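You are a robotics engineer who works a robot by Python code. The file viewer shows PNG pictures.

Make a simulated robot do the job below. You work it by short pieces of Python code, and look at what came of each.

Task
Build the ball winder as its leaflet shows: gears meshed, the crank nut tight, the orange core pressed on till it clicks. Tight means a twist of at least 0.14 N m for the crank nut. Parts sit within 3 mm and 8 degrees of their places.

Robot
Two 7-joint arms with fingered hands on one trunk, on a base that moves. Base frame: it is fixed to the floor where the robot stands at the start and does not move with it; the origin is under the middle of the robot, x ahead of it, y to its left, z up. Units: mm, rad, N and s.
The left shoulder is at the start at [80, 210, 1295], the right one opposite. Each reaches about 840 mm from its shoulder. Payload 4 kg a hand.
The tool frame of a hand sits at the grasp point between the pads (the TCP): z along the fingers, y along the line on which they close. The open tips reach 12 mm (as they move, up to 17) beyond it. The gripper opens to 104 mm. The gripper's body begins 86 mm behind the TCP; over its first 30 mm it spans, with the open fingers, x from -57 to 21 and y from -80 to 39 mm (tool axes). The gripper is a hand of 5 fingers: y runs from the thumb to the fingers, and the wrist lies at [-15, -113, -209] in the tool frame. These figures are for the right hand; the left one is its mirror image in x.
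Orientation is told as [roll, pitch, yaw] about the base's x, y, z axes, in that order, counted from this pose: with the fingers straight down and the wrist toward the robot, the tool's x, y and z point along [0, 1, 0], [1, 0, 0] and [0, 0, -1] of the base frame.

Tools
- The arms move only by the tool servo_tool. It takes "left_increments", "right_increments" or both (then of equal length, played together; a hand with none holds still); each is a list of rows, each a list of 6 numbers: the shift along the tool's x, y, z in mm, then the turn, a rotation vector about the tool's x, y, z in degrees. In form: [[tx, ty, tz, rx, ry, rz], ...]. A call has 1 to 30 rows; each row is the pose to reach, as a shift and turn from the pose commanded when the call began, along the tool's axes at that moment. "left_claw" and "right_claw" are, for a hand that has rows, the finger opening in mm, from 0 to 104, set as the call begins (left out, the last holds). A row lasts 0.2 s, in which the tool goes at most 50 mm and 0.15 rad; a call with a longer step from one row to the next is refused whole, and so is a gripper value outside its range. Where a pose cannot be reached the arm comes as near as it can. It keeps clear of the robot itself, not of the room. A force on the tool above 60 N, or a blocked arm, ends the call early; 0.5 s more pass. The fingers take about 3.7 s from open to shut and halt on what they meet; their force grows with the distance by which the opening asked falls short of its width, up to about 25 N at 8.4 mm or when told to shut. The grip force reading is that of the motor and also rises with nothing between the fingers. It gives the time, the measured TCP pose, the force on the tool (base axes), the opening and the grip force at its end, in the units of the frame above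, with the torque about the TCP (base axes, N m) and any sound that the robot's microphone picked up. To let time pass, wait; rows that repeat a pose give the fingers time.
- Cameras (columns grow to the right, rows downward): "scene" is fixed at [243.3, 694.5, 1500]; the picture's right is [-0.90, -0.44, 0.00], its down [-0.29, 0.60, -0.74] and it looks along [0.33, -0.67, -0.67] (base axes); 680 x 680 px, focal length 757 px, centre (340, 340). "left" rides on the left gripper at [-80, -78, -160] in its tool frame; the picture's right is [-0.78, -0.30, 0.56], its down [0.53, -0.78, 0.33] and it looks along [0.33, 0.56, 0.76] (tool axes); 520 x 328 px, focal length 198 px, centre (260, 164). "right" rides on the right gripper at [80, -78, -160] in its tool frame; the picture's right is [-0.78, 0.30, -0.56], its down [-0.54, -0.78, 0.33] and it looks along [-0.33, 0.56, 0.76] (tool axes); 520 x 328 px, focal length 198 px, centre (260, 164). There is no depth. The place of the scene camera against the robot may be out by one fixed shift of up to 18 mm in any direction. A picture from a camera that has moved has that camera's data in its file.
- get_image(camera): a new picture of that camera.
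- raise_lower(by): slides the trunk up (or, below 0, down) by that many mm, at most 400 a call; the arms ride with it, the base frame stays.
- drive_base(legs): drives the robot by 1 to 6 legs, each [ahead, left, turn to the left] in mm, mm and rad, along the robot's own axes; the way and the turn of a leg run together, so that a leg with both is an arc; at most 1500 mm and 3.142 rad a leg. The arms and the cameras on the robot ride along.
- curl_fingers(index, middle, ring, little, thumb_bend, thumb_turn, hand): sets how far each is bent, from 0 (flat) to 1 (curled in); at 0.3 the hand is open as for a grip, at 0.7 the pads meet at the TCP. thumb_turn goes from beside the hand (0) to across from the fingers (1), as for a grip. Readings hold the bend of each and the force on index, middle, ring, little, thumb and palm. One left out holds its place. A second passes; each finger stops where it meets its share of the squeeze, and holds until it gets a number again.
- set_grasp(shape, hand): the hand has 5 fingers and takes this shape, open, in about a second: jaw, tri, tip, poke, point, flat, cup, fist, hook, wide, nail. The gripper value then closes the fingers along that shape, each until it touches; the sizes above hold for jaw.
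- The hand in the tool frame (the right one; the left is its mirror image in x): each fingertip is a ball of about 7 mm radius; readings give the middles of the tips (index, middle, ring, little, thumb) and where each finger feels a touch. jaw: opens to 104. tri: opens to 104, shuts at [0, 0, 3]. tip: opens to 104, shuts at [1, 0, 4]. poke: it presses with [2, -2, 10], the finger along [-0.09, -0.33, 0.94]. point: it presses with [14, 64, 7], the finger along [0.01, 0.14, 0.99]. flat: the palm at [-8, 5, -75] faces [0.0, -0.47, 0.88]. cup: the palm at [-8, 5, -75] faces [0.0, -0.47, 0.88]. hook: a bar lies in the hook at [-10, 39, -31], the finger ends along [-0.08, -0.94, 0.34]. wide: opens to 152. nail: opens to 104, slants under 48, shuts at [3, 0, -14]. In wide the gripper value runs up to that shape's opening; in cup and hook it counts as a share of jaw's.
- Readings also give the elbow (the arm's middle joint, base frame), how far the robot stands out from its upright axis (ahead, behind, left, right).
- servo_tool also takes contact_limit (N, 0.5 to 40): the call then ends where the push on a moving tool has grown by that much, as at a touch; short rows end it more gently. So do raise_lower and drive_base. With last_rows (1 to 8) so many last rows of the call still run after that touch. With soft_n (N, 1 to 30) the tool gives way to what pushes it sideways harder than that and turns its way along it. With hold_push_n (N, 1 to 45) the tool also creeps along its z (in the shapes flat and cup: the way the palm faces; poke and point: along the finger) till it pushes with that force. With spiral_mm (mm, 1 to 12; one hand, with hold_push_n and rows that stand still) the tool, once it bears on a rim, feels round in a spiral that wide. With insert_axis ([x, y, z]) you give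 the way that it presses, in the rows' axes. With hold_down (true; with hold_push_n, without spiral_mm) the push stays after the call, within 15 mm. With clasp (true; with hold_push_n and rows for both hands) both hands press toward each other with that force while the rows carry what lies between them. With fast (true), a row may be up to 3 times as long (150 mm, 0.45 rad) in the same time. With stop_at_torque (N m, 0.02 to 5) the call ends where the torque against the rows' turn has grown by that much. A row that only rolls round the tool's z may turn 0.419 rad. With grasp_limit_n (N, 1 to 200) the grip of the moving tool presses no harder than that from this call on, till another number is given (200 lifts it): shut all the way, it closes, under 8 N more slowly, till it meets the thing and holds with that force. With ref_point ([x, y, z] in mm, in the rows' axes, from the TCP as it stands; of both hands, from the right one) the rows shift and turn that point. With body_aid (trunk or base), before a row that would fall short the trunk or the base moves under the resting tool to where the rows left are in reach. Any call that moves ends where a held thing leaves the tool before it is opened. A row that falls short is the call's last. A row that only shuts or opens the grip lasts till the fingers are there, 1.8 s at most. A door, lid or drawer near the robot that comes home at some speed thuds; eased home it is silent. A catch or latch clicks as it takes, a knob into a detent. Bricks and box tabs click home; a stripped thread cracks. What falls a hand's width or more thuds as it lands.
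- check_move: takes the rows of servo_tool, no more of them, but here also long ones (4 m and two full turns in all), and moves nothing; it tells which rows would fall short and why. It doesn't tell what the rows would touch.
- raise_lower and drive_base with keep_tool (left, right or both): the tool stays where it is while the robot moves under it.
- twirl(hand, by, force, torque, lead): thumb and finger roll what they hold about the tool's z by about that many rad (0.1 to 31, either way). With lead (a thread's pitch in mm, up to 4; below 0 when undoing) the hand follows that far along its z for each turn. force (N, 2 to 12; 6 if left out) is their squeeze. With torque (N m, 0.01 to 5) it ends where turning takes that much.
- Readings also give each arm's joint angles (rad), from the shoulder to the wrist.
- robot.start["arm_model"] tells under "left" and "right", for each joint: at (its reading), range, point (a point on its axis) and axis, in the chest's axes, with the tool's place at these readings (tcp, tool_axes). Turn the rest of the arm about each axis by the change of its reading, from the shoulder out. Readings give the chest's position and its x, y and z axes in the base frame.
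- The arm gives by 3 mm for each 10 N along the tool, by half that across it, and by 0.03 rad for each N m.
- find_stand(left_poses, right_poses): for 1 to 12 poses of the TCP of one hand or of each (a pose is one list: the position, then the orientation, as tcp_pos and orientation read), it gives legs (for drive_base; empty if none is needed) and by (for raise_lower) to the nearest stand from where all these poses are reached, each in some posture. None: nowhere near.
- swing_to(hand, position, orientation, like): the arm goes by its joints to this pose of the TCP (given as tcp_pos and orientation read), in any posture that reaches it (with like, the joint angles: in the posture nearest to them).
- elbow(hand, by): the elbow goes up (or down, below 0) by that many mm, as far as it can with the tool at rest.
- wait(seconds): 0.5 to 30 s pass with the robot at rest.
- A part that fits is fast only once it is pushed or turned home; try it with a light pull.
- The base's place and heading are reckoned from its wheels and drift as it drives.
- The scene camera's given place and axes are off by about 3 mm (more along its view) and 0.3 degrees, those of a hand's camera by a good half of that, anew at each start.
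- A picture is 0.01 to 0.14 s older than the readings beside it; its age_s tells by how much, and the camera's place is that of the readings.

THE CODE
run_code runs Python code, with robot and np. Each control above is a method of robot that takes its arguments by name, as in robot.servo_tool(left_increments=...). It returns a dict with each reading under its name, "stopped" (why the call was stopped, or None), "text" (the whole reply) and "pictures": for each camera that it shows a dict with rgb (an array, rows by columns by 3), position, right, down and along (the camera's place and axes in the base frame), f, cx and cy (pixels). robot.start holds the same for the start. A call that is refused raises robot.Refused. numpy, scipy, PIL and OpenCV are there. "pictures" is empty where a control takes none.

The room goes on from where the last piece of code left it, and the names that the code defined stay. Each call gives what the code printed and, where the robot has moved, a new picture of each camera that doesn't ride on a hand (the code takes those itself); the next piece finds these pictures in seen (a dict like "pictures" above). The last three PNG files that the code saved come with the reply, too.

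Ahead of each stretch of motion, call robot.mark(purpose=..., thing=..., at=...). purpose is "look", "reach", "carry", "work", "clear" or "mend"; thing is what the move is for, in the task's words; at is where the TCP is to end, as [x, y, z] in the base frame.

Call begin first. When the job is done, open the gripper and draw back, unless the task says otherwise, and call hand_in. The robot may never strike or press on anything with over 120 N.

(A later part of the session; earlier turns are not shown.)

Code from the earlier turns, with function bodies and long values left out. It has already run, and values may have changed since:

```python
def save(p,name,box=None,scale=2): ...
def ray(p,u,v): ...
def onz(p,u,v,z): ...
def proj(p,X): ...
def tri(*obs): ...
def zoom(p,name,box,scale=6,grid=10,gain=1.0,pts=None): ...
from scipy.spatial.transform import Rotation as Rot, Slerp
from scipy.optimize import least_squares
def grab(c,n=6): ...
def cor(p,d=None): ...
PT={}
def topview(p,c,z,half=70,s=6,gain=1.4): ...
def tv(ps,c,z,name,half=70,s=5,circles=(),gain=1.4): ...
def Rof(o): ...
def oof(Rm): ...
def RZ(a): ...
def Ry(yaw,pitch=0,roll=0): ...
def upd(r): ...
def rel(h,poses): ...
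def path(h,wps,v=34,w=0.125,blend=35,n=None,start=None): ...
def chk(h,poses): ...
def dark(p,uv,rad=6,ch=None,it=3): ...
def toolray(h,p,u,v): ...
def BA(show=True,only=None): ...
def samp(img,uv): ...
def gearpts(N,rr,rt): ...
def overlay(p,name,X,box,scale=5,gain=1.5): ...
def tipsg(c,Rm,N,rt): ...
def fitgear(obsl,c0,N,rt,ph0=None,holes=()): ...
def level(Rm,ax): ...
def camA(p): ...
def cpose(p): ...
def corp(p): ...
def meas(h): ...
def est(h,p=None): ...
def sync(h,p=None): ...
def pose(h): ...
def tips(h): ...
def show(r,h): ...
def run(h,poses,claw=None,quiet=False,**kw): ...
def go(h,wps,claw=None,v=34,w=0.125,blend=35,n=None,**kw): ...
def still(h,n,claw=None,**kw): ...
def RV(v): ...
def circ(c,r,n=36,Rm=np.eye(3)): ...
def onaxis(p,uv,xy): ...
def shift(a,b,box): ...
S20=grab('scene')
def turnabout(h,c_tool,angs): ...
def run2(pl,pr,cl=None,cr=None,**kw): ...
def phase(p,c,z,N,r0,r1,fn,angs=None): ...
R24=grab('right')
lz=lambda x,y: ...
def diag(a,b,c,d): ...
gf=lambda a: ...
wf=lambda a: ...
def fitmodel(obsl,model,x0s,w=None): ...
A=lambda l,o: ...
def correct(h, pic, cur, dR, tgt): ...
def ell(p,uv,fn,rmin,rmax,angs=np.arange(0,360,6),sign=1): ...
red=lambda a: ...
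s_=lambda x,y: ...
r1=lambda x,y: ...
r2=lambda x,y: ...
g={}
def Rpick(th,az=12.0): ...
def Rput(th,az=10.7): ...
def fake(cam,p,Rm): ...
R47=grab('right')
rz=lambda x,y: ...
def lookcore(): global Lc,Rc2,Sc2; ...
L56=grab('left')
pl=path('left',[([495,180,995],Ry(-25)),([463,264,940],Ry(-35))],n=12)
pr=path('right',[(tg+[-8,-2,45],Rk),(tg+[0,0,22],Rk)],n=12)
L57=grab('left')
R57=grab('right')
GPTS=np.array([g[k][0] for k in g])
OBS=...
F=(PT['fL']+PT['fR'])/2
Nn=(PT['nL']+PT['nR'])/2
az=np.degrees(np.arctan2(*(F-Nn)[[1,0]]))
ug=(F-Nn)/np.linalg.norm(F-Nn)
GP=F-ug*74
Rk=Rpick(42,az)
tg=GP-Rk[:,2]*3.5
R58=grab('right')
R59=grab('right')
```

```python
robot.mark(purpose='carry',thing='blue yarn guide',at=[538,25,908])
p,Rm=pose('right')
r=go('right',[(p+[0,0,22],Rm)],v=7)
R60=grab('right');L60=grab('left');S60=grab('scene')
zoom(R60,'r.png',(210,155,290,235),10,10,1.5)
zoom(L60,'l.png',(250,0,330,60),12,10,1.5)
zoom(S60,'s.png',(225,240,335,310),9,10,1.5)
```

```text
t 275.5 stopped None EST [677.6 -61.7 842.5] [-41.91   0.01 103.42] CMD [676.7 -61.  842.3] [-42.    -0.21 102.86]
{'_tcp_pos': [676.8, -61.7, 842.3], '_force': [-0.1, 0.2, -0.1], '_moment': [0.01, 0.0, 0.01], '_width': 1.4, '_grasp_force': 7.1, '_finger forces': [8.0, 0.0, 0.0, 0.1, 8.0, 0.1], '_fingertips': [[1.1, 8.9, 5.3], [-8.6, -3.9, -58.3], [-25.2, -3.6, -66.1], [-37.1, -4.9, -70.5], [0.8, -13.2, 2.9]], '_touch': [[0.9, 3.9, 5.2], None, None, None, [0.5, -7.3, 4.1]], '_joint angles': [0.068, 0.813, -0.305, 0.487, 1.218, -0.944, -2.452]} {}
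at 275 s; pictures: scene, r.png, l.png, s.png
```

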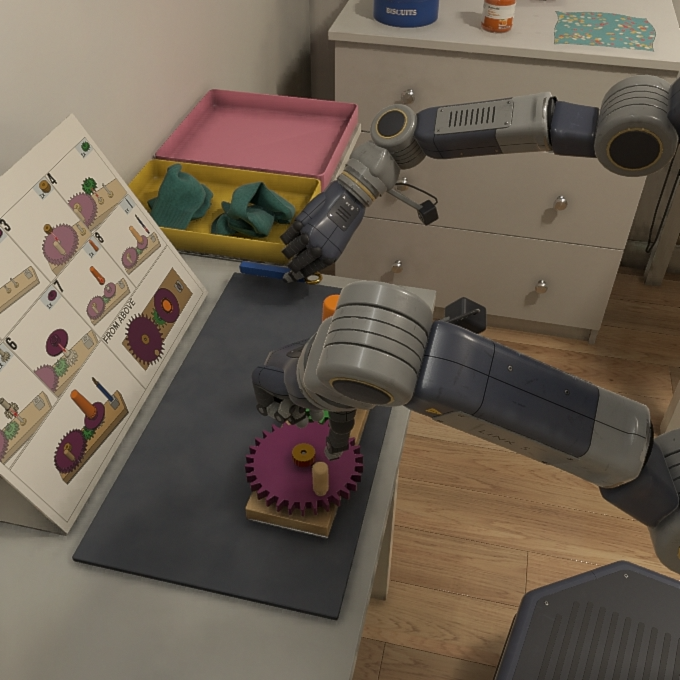

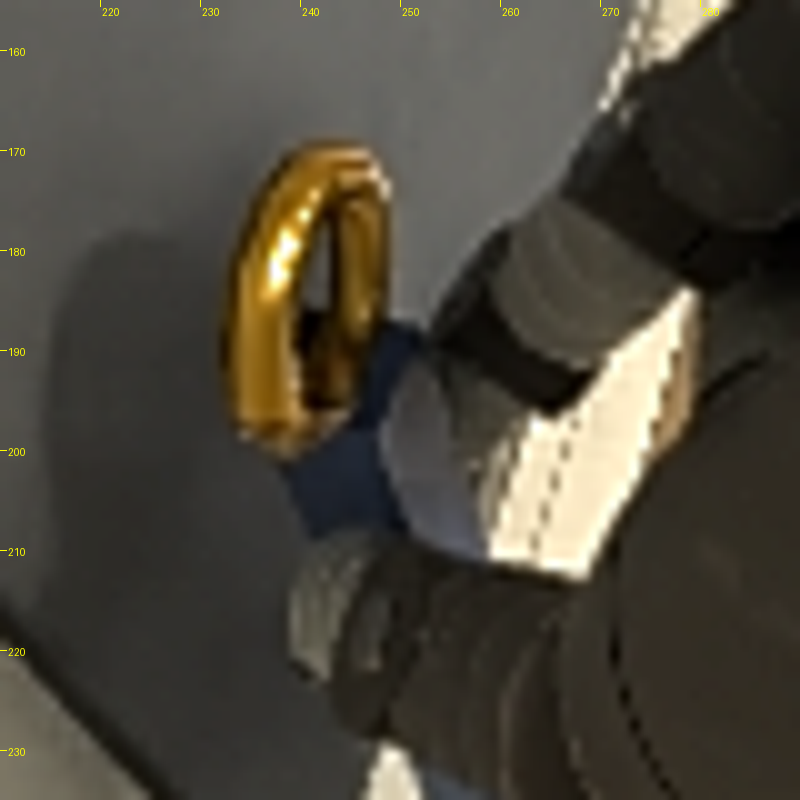

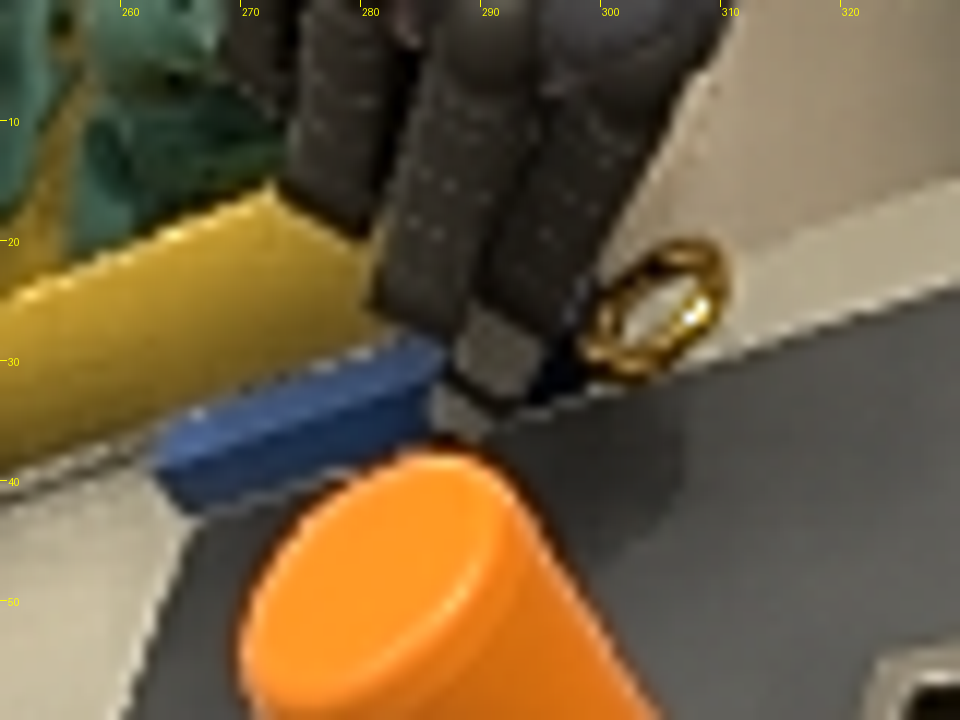

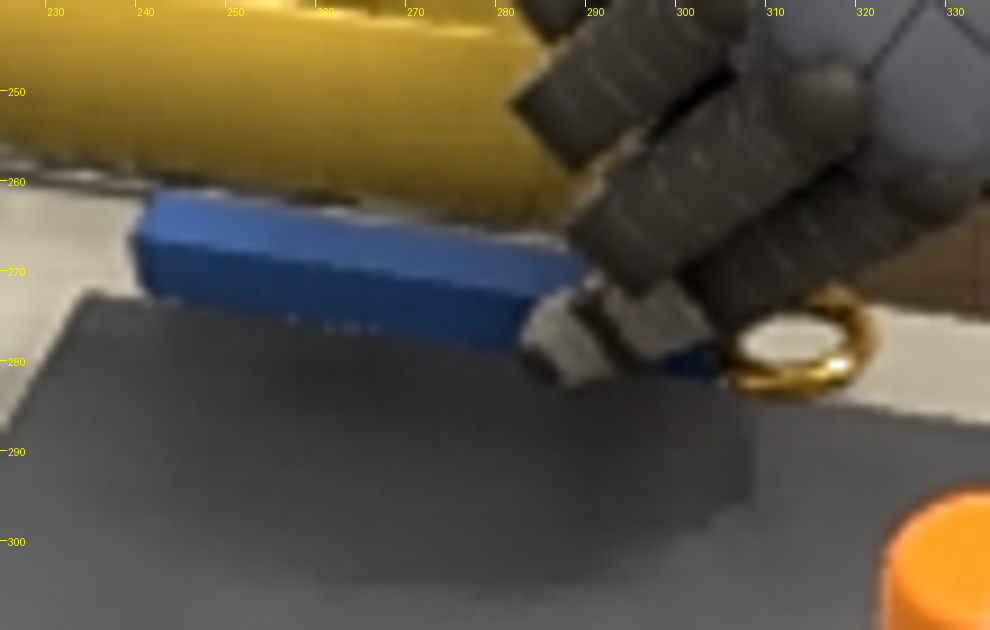

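```python
ft=np.array([-52.7,-1.7,57.3]); Rp=Rput(42,10.6); SK=PT['sockB']
t=SK+[0,-4,17]-Rp@ft; print(t)
p,Rm=pose('right')
mid=(Rot.from_matrix(Rm)*Rot.from_rotvec(Rot.from_matrix(Rm.T@Rp).as_rotvec()*0.18)).as_matrix()
wps=[(p+[-18,0,65],mid),(t+[14,-42,12],Rp),(t,Rp)]
ps=path('right',wps,v=22,w=0.115); print(len(ps)); print(np.array([q+Rq@ft for q,Rq in ps]).round().tolist()); chk('right',ps+[(t-[0,0,42],Rp)])
r=run('right',ps)
R61=grab('right');L61=grab('left');S61=grab('scene')
zoom(R61,'r.png',(170,130,320,280),6,10,1.5)
zoom(L61,'l.png',(275,0,365,90),10,10,1.5)
```

```text
[541.07627194  18.58955959 949.80516915]
23
[[751.0, -47.0, 840.0], [747.0, -50.0, 849.0], [742.0, -54.0, 863.0], [735.0, -57.0, 873.0], [727.0, -60.0, 878.0], [718.0, -61.0, 879.0], [708.0, -61.0, 877.0], [698.0, -61.0, 875.0], [687.0, -60.0, 873.0], [675.0, -58.0, 872.0], [663.0, -56.0, 871.0], [651.0, -54.0, 871.0], [639.0, -51.0, 870.0], [626.0, -47.0, 871.0], [613.0, -43.0, 872.0], [601.0, -39.0, 873.0], [588.0, -34.0, 875.0], [575.0, -28.0, 878.0], [563.0, -22.0, 881.0], [552.0, -11.0, 882.0], [545.0, 6.0, 878.0], [540.0, 19.0, 874.0], [538.0, 25.0, 872.0]]
every row is in reach
right fingertips at the last pose, as now bent (base frame): [[549.0, 25.0, 904.0], [548.0, -30.0, 939.0], [550.0, -46.0, 933.0], [551.0, -58.0, 927.0], [528.0, 19.0, 906.0]]
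t 280.5 stopped None EST [540.7  19.  950.2] [47.71  0.11 10.78] CMD [541.1  18.6 949.8] [48.  -0.  10.6]
{'_tcp_pos': [540.2, 19.5, 949.3], '_force': [-0.4, -0.2, -0.3], '_moment': [0.03, 0.04, 0.01], '_width': 1.3, '_grasp_force': 7.0, '_finger forces': [8.2, 0.0, 0.1, 0.0, 8.3, 0.0], '_fingertips': [[1.1, 8.9, 5.3], [-8.6, -3.9, -58.3], [-25.2, -3.6, -66.1], [-37.1, -4.9, -70.5], [-1.3, -13.4, 3.6]], '_touch': [[1.4, 3.5, 4.7], None, None, None, [0.2, -7.6, 4.2]], '_joint angles': [-0.009, 0.37, -0.155, 1.381, 0.82, -1.066, 0.129]} {}
at 280 s; pictures: scene, r.png, l.png
```

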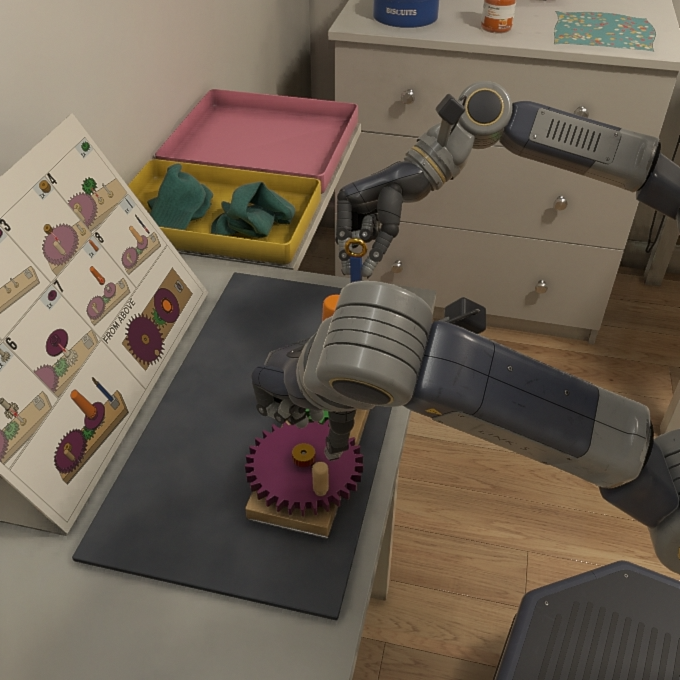

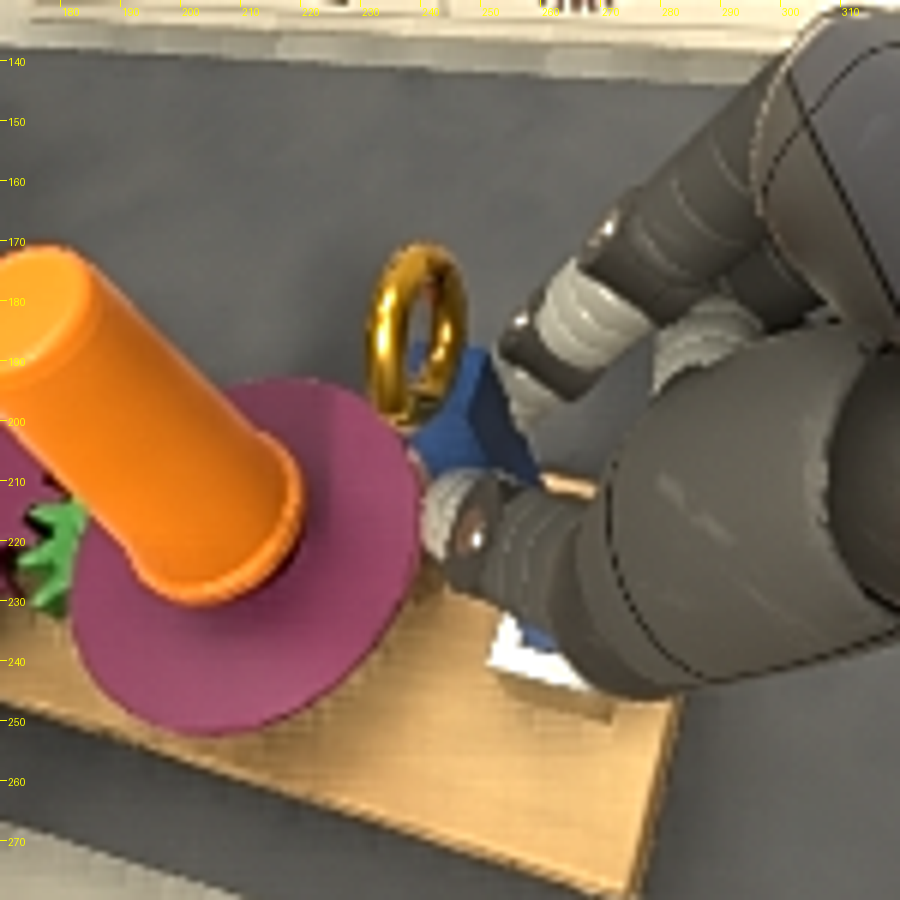

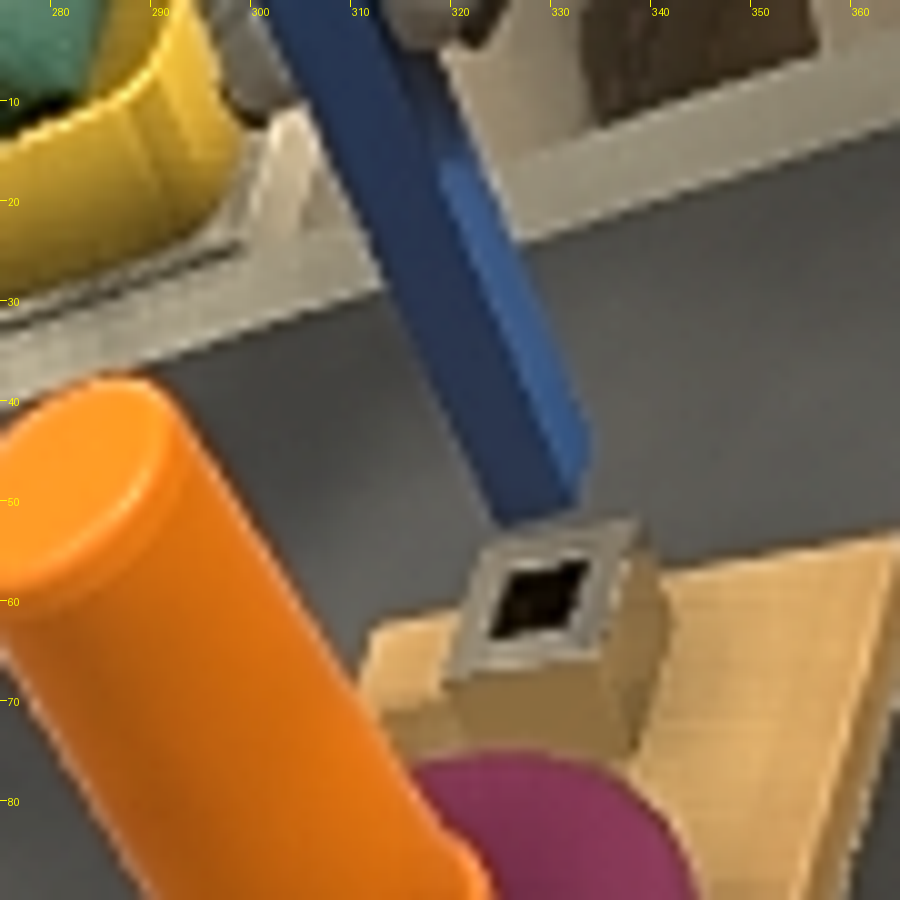

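```python
zoom(R61,'r.png',(225,165,280,255),13,5,1.5)
zoom(S61,'s.png',(335,230,380,290),16,5,1.8)
zoom(L61,'l.png',(310,30,350,75),22,5,1.6)
```

```text
at 280 s; pictures: r.png, s.png, l.png
```

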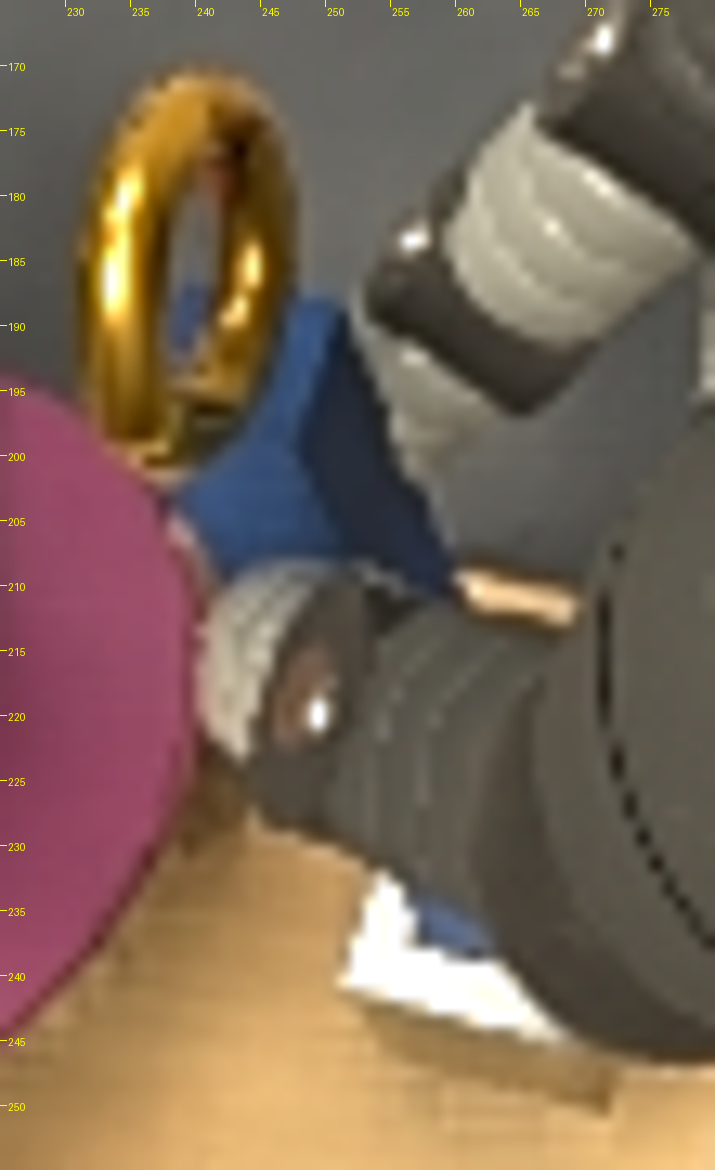

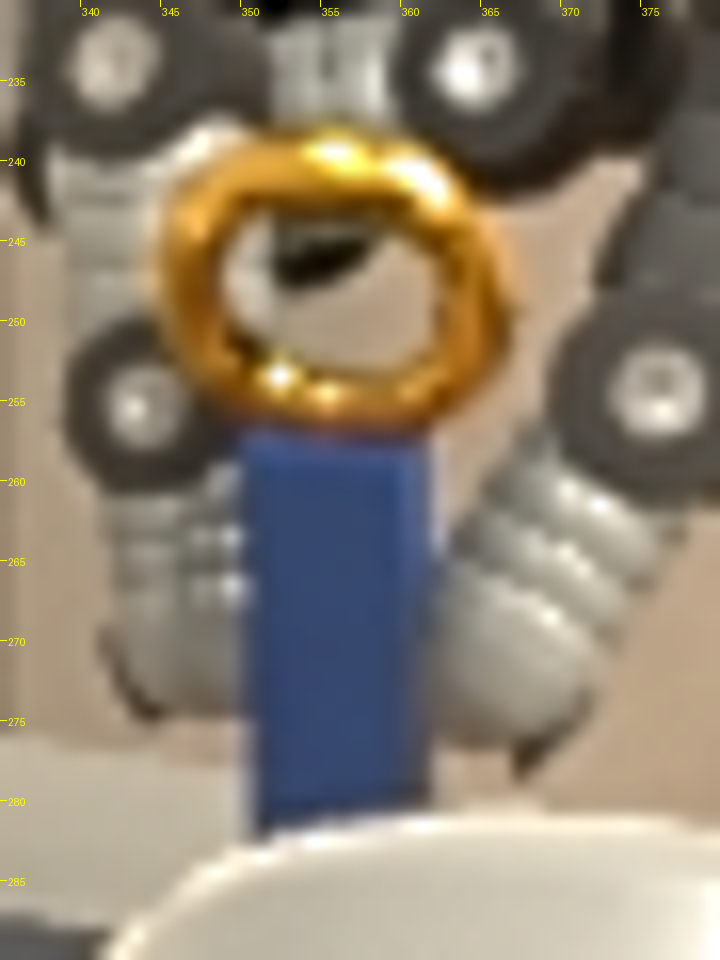

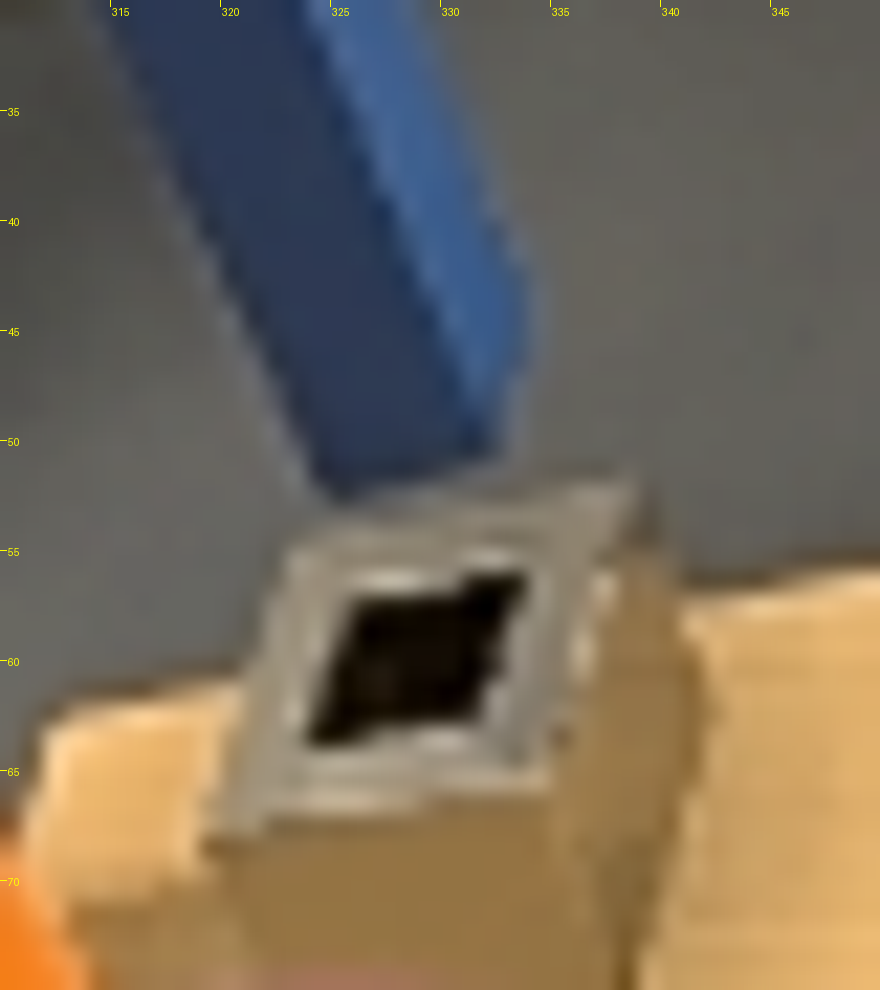

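```python
sh=shift(L57,L61,(316,54,345,78))[0]; print(sh)
OBS.append(('sockB',L61,(310+417/22,30+659/22),.3)); OBS.append(('nutB',L61,dark(L61,proj(cor(L61),PT['nutB']),3.5),2.0)); BA(only=['sockB']); SK=PT['sockB']
Rb=RZ(10.6); print('socket corner R',proj(cor(R61),SK+Rb@[-12.6,12.6,0]),(250.8,240.9))
def fitpost(pts,edges,x0,w=6.2,Lp=99):
    def f(x):
        Rm=RV([x[3],x[4],0])@RZ(x[5]);r=[];w=x[6];Lp=x[7]
        for p,(sx,sy,k),uv,s in pts:
            z={0:0,1:Lp,2:Lp+10.7}[k]
            r+=list((proj(p,x[:3]+Rm@[sx*w,sy*w,z])-uv)/s)
        for p,(sx,sy),uv,s in edges:
            a,b=proj(p,[x[:3]+Rm@[sx*w,sy*w,z] for z in (0,Lp)]); d=(b-a)/np.linalg.norm(b-a); q=np.array(uv)-a
            r.append((d[0]*q[1]-d[1]*q[0])/s)
        return np.array(r+[(w-6.2)/.3,(Lp-99)/1.])
    s=least_squares(f,[*x0,w,Lp],loss='soft_l1'); return s.x,s.fun,np.sqrt(np.diag(np.linalg.inv(s.jac.T@s.jac)))
l,rr,s=corp(L61),cor(R61),cor(S61)
dr=np.array([250.8,240.9])-proj(rr,SK+Rb@[-12.6,12.6,0]); dr*=0.6
pts=[(l,(1,1,0),(324.8,53.0),.4),(l,(-1,1,0),(332.4,51.0),.4),(l,(-1,-1,0),(334.6,43.7),.5),
(rr,(1,-1,1),(251.4,188.3)-dr,.6),(rr,(-1,-1,1),(247.9,199.8)-dr,.6),(rr,(-1,1,1),(238.1,201.9)-dr,1),(rr,(-1,1,0),(257.7,237.5)-dr,.6),(rr,(0,0,2),(239.3,186.2)-dr,.8),(s,(0,0,2),(355.8,247.9),.6)]
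edges=[(l,(1,1),(314.4,30),.4),(l,(1,1),(300.8,0),.5),(l,(-1,1),(324.1,30),.4),(l,(-1,1),(318.8,17.5),.5),(l,(-1,-1),(328.7,30),.4),(l,(-1,-1),(319.3,7),.5),(rr,(1,-1),(260,210.4)-dr,.6),
(s,(1,1),(350.3,260),.5),(s,(1,1),(350.6,280),.5),(s,(-1,1),(360.1,260),.5),(s,(-1,-1),(361.9,260),.5),(s,(-1,-1),(361.9,280),.5)]
x,res,sd=fitpost(pts,edges,[538,26,872,0,0,10.6]); print(x.round(2),sd.round(2));print(res.round(1))
```

```text
[ 0.37 -0.15]
cost 69.34363990441504
scene [ 6.54  4.69  9.13  0.15  0.23 -0.19]
left [-1.14 -1.48 -0.64 -0.02 -0.04  0.13]
right [ 0.27 -2.74 -1.64 -0.02  0.09  0.12]
sockB [538.1  29.5 855.3] [('l', [0.5, 0.1]), ('r', [0.0, 0.0]), ('r', [0.3, -0.1]), ('l', [0.3, 0.0]), ('r', [0.2, -0.3]), ('l', [-0.4, -0.4]), ('l', [0.1, 0.3]), ('l', [-0.0, -0.0])]
socket corner R [251.64507184 241.22893339] (250.8, 240.9)
[535.03  23.37 871.41  -0.71   1.61  14.64   5.97  98.41] [0.47 0.52 0.61 0.37 0.34 1.64 0.13 0.74]
[ 0.1  0.   0.5 -0.5 -0.9  1.2 -0.1 -0.2 -0.2 -0.4 -2.7 -3.8  0.1  0.4
  1.2  0.5  0.3  0.3  0.1  0.2  0.2 -0.1  0.4 -0.5 -0.9  0.2 -0.  -0.2
 -0.3 -0.6 -0.8 -0.6]
at 280 s; pictures: none, as the robot has not moved
```

```python
pts2=[q for i,q in enumerate(pts) if i!=6]
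x,res,sd=fitpost(pts2,edges,[538,26,872,0,0,10.6]); print(x.round(2),sd.round(2));print(res.round(1))
pa,Ra=cpose(R61); ft=Ra.T@(x[:3]-pa); Rpost=Ra.T@RV([x[3],x[4],0])@RZ(x[5])
dR=Rb@(Ra@Rpost).T
q,Rn=correct('right',R61,x[:3],dR,SK+[0,0,5])
r=go('right',[(q,Rn)],v=4,w=0.03)
def lookpost():
    global Rq,Lq,Sq
    Rq=grab('right');Lq=grab('left');Sq=grab('scene')
    pa,Ra=cpose(Rq); f0=pa+Ra@ft; Rm=Ra@Rpost; print('foot',f0,'rel',Rb.T@(f0-SK),np.degrees(Rot.from_matrix(Rm@Rb.T).as_rotvec()))
    P=np.array([f0+Rm@[a*6,b*6,z] for a in(1,-1) for b in(1,-1) for z in (0,25,50,75,98.5)]+[f0+Rm@[0,0,109.2]])
    overlay(Rq,'r.png',P,(225,165,280,255),11)
    overlay(Sq,'s.png',P,(335,230,380,290),14)
    zoom(Lq,'l.png',(305,20,350,75),18,5,1.6,pts=proj(corp(L61),np.vstack([P,[SK+Rb@[a*12.6,b*12.6,0] for a in(1,-1) for b in(1,-1)]])))
    print('left cam shift',shift(L61,Lq,(290,75,366,115)))
lookpost()
```

```text
[535.16  23.16 871.2   -0.84   1.54  14.75   5.97  98.57] [0.89 1.07 1.03 0.66 0.57 1.65 0.13 0.98]
[ 0.2  0.   0.6 -0.5 -0.9  1.2 -0.1 -0.2 -0.2 -0.4 -2.7 -3.8  1.2  0.5
  0.3  0.4  0.   0.2  0.1 -0.2  0.3 -0.5 -1.   0.2  0.  -0.3 -0.3 -0.6
 -0.8 -0.4]
t 281.8 stopped None EST [542.5  24.2 939.1] [48.23 -1.45  6.68] CMD [541.5  23.5 938.9] [48.55 -1.67  6.44]
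{'_tcp_pos': [542.5, 24.0, 937.5], '_force': [-0.4, -1.4, -0.7], '_moment': [-0.01, 0.01, 0.02], '_width': 1.4, '_grasp_force': 7.3, '_finger forces': [8.2, 0.1, 0.0, 0.0, 8.1, 0.0], '_fingertips': [[1.1, 8.9, 5.3], [-8.6, -3.9, -58.3], [-25.2, -3.6, -66.1], [-37.1, -4.9, -70.5], [-1.3, -13.4, 3.6]], '_touch': [[0.9, 4.2, 6.1], None, None, None, [0.3, -7.9, 4.1]], '_joint angles': [-0.033, 0.314, -0.154, 1.393, 0.792, -0.951, 0.154]} {}
foot [539.11390955  29.86639539 860.34550654] rel [1.10029416 0.18595498 5.0745903 ] [-0.02064251  0.09921768  0.02497367]
left cam shift (array([-0.09,  0.09], dtype=float32), 0.994)
at 282 s; pictures: scene, r.png, s.png, l.png
```

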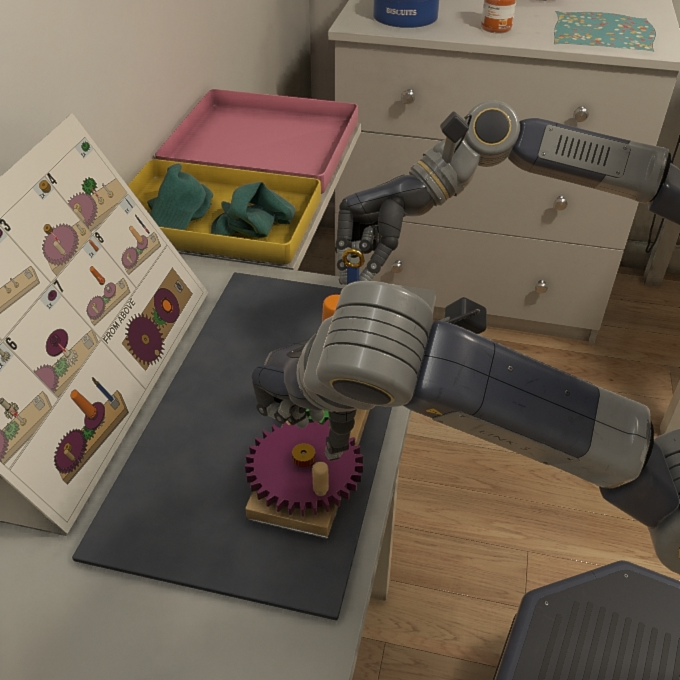

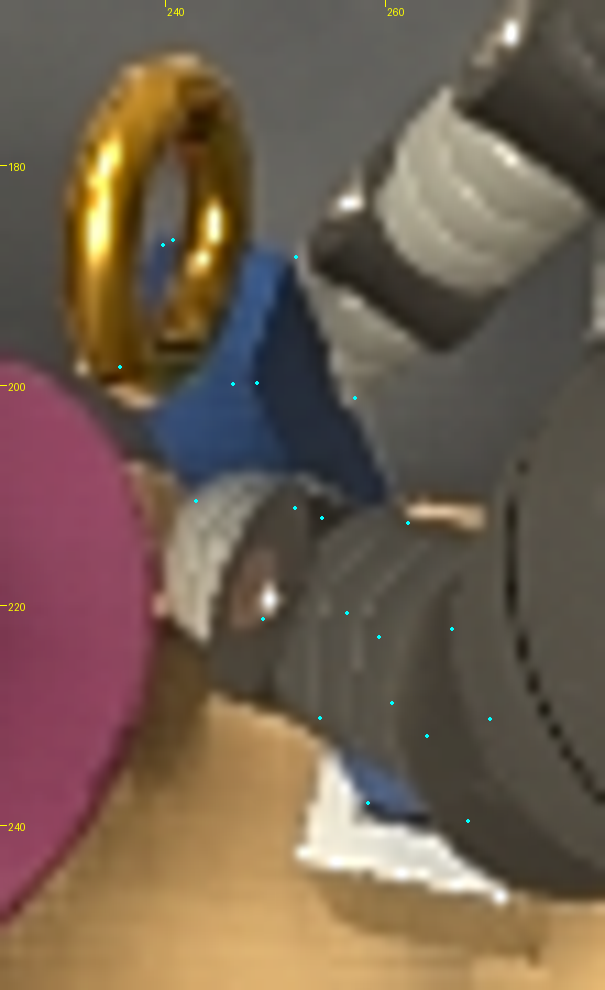

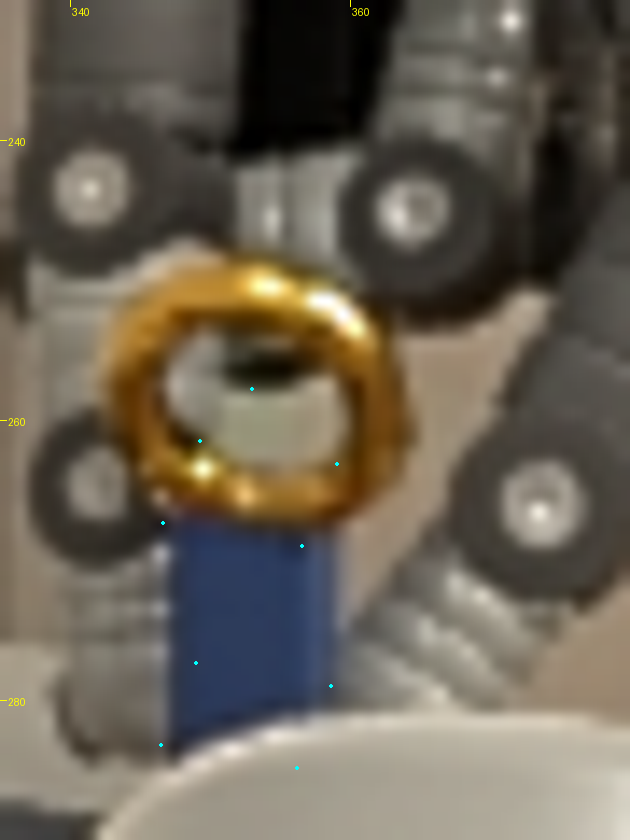

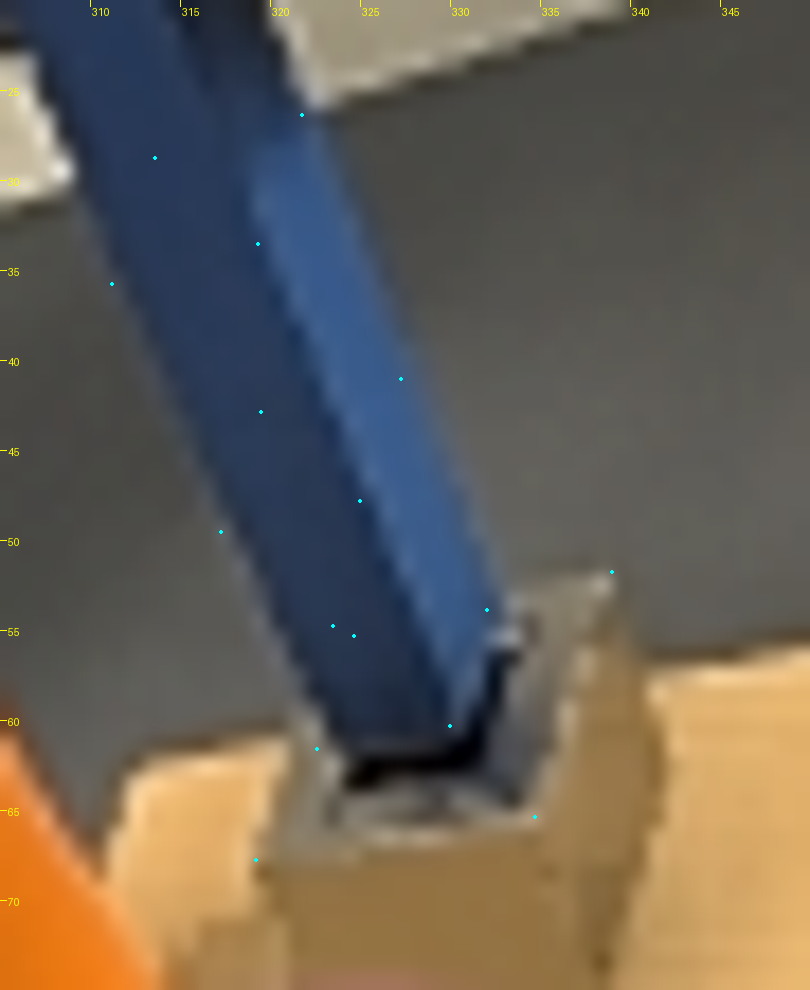

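```python
p,Rm=pose('right')
r=go('right',[(p+[-0.2,0,-33],Rm)],v=2.5,contact_limit=2)
lookpost()
```

```text
t 285.2 stopped stopped in row 14 (right hand): the force on the tool changed by as much as was asked; the commanded pose now lies on the row's line, as far along as the tool got EST [542.5  23.6 912.1] [48.21 -1.46  6.71] CMD [542.5  23.6 912.1] [48.21 -1.46  6.71]
{'_tcp_pos': [542.2, 23.7, 911.4], '_force': [0.0, -0.1, 0.0], '_moment': [-0.04, -0.07, -0.02], '_width': 1.3, '_grasp_force': 8.4, '_finger forces': [9.4, 0.0, 0.0, 0.1, 9.3, 0.0], '_fingertips': [[1.1, 7.6, 4.4], [-8.6, -3.9, -58.3], [-25.2, -3.6, -66.1], [-37.1, -4.9, -70.5], [0.9, -12.4, 3.2]], '_touch': [[1.2, 4.8, 5.1], None, None, None, [1.5, -7.9, 3.6]], '_joint angles': [-0.035, 0.298, -0.152, 1.326, 0.834, -0.894, 0.079]} {}
foot [539.21946912  29.13115662 833.03541921] rel [  1.06880423  -0.55615502 -22.23549703] [-0.04337664  0.08144867  0.07450659]
left cam shift (array([-0.01,  0.02], dtype=float32), 0.998)
at 285 s; pictures: scene, r.png, s.png, l.png
```

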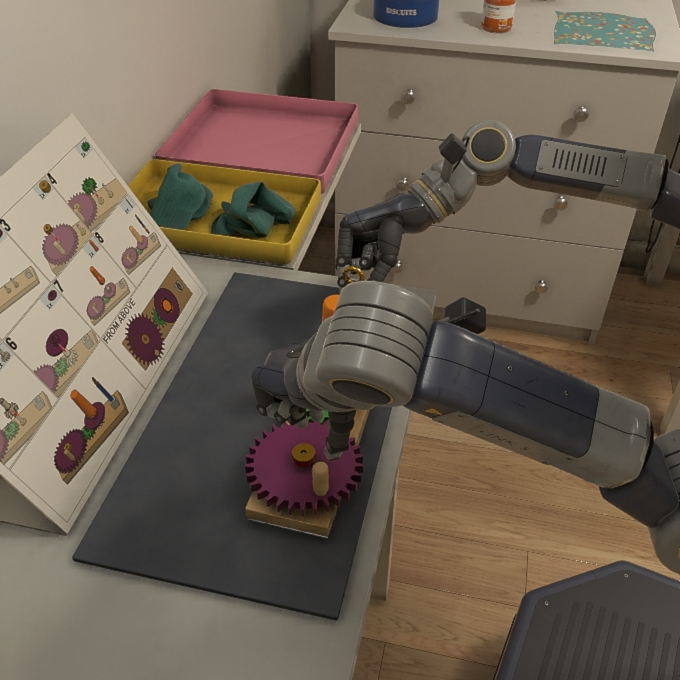

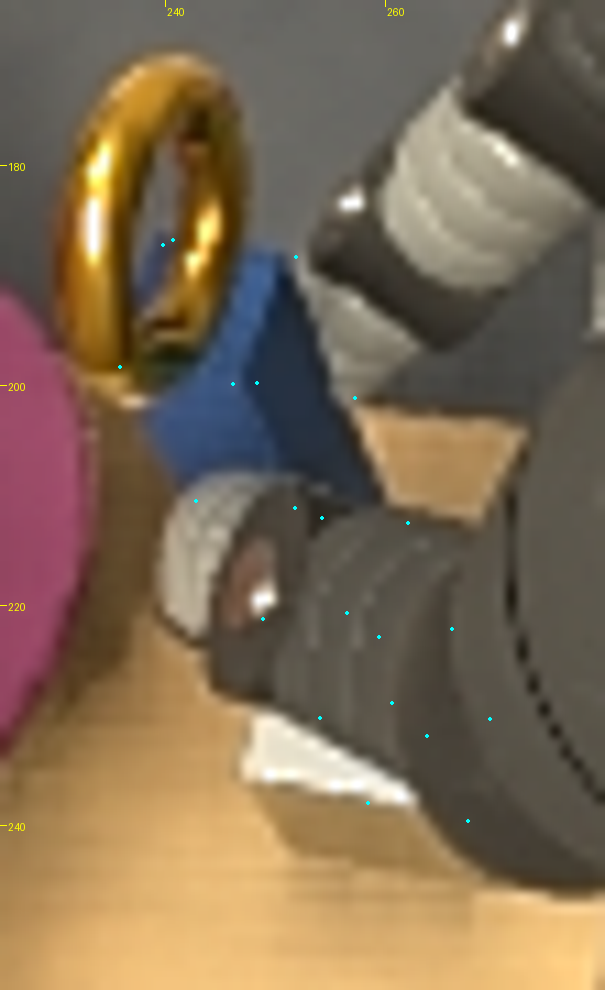

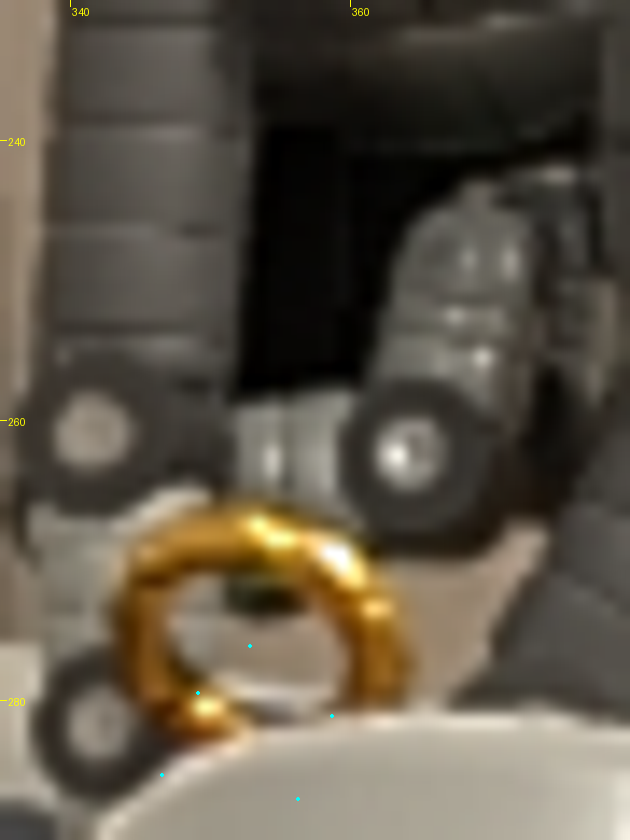

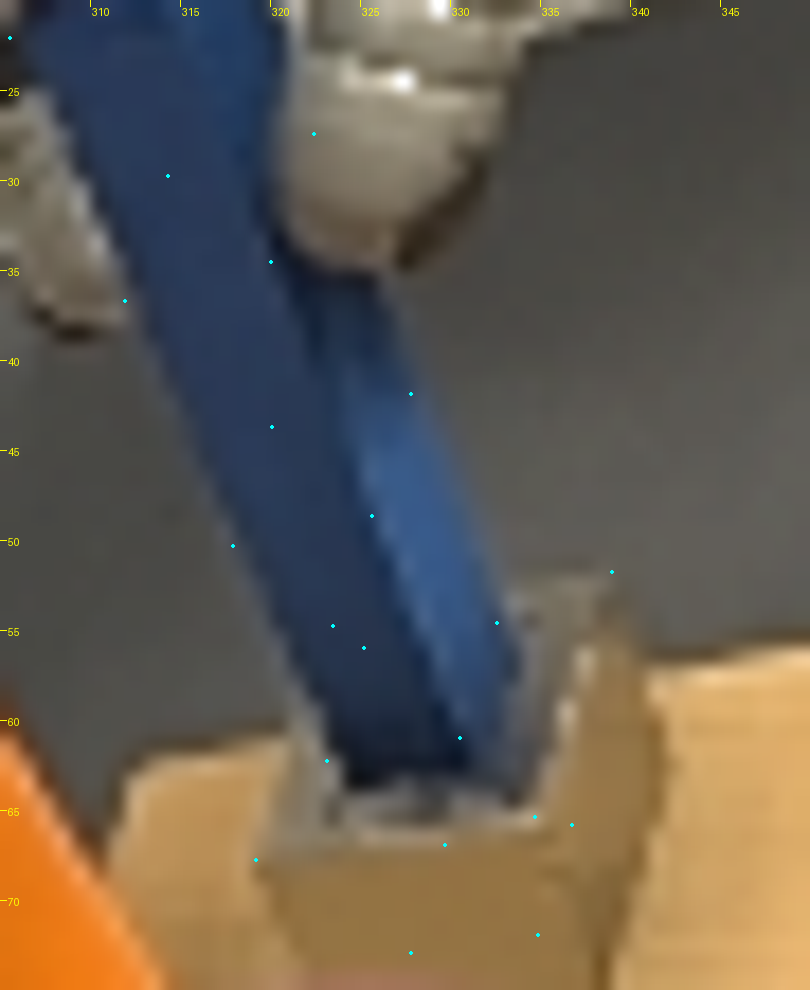

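```python
c=corp(R47); cor0=SK+Rb@[-12.6,-12.6,0]
print('top',proj(c,cor0),(100+383/4,371/4),[ (h,proj(c,cor0-[0,0,h]).round(1)) for h in (20,22,24,26)],(100+318/4,378/4))
robot.mark(purpose='work',thing='blue yarn guide',at=[542,24,910])
p,Rm=pose('right')
r=run('right',[(p-[0,0,z],Rm) for z in (1,2,3,4,5,6)],contact_limit=8)
lookpost()
```

```text
top [194.7353469   94.50701364] (195.75, 92.75) [(20, array([180.7,  94.7])), (22, array([179.4,  94.7])), (24, array([178. ,  94.7])), (26, array([176.7,  94.7]))] (179.5, 94.5)
t 286.7 stopped None EST [542.7  23.9 910.4] [48.41 -1.63  6.7 ] CMD [542.5  23.6 906.1] [48.21 -1.46  6.71]
{'_tcp_pos': [543.1, 23.6, 909.5], '_force': [-0.7, -0.1, 7.0], '_moment': [0.03, -0.03, 0.05], '_width': 2.1, '_grasp_force': 15.7, '_finger forces': [17.5, 0.1, 0.0, 0.1, 17.6, 0.0], '_fingertips': [[1.1, 7.6, 4.4], [-8.6, -3.9, -58.3], [-25.2, -3.6, -66.1], [-37.1, -4.9, -70.5], [1.0, -12.1, 2.4]], '_touch': [[0.8, 4.2, 4.9], None, None, None, [2.2, -8.2, 3.5]], '_joint angles': [-0.035, 0.3, -0.152, 1.314, 0.846, -0.885, 0.066]} {}
foot [539.41658253  29.93237542 831.4479995 ] rel [  1.40993925   0.19513198 -23.82291674] [ 0.14065516 -0.04102052  0.09033117]
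left cam shift (array([-0.29,  0.1 ], dtype=float32), 0.988)
at 287 s; pictures: scene, r.png, s.png, l.png
```

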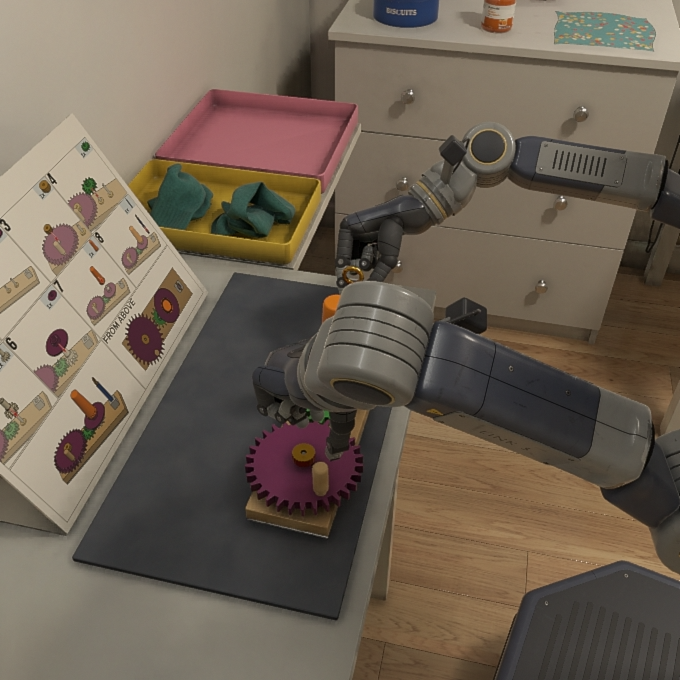

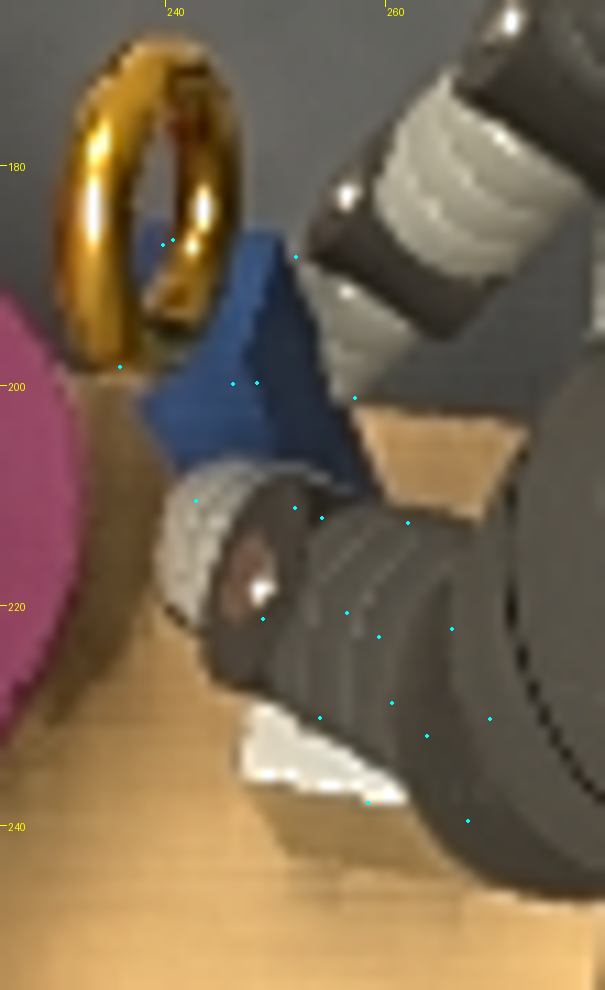

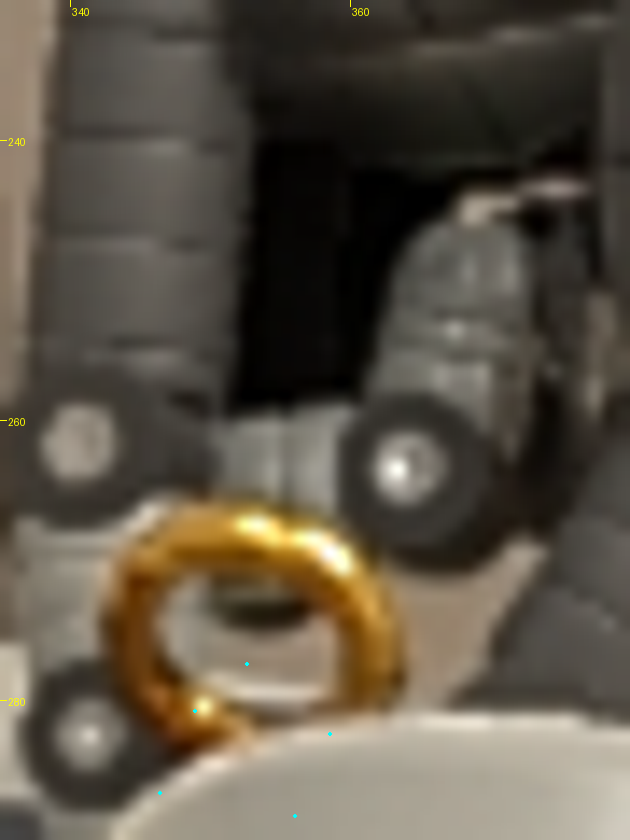

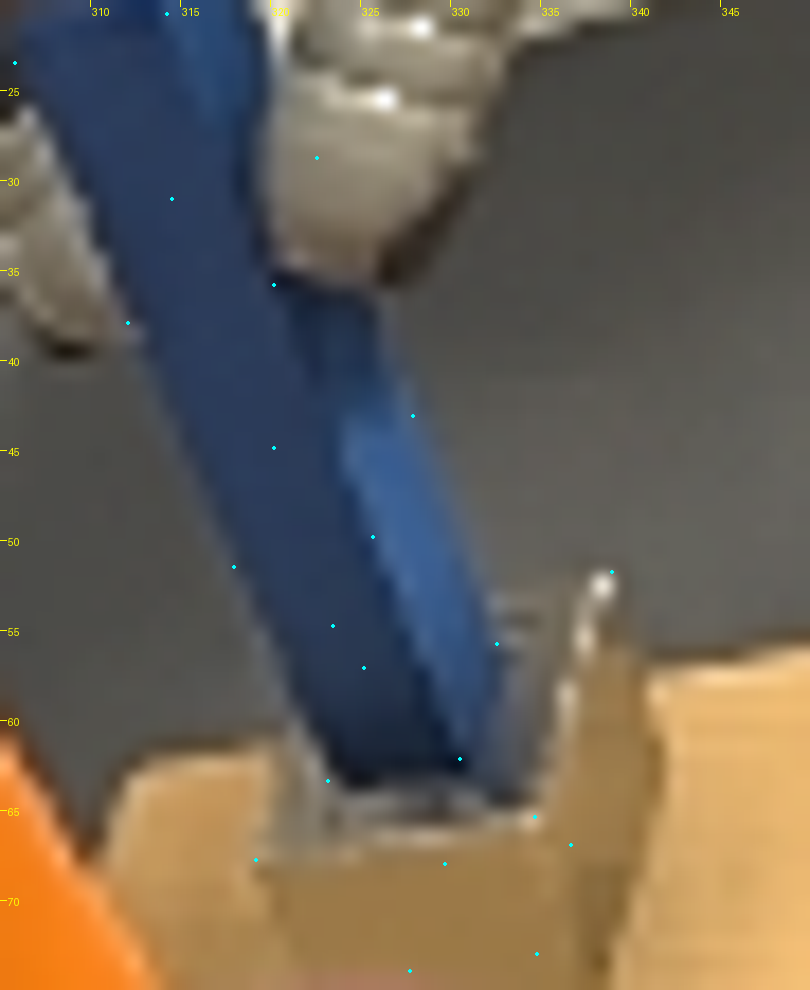

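```python
robot.mark(purpose='clear',thing='blue yarn guide',at=[520,-90,990])
p,Rm=pose('right'); p0=p+[0,0,5.5]
ps=[(p+[0,0,4],Rm),(p0,Rm),(p0,Rm)]+path('right',[(p0-Rm[:,2]*45,Rm),([515,-85,985],Rm)],v=22,start=(p0,Rm))
r=run('right',ps,claw=42,grasp_limit_n=200)
R62=grab('right');L62=grab('left');S62=grab('scene')
zoom(L62,'l.png',(220,0,400,260),4,20,1.4)
zoom(R62,'r.png',(0,60,300,328),4,20,1.4)
```

```text
t 290.0 stopped None EST [514.3 -85.1 983.8] [48.24 -1.36  6.67] CMD [515. -85. 985.] [48.21 -1.46  6.71]
{'_tcp_pos': [513.5, -83.8, 983.5], '_force': [-0.4, -0.4, -0.1], '_moment': [0.01, 0.0, 0.01], '_width': 41.4, '_grasp_force': 0.1, '_finger forces': [0.0, 0.0, 0.0, 0.0, 0.1, 0.0], '_fingertips': [[0.5, 28.7, 3.9], [-9.3, -4.3, -47.5], [-25.3, -6.8, -54.9], [-36.0, -7.9, -61.0], [0.1, -28.4, 2.9]], '_joint angles': [0.19, 0.265, -0.038, 1.611, 0.878, -1.307, 0.038]} {}
at 290 s; pictures: scene, l.png, r.png
```

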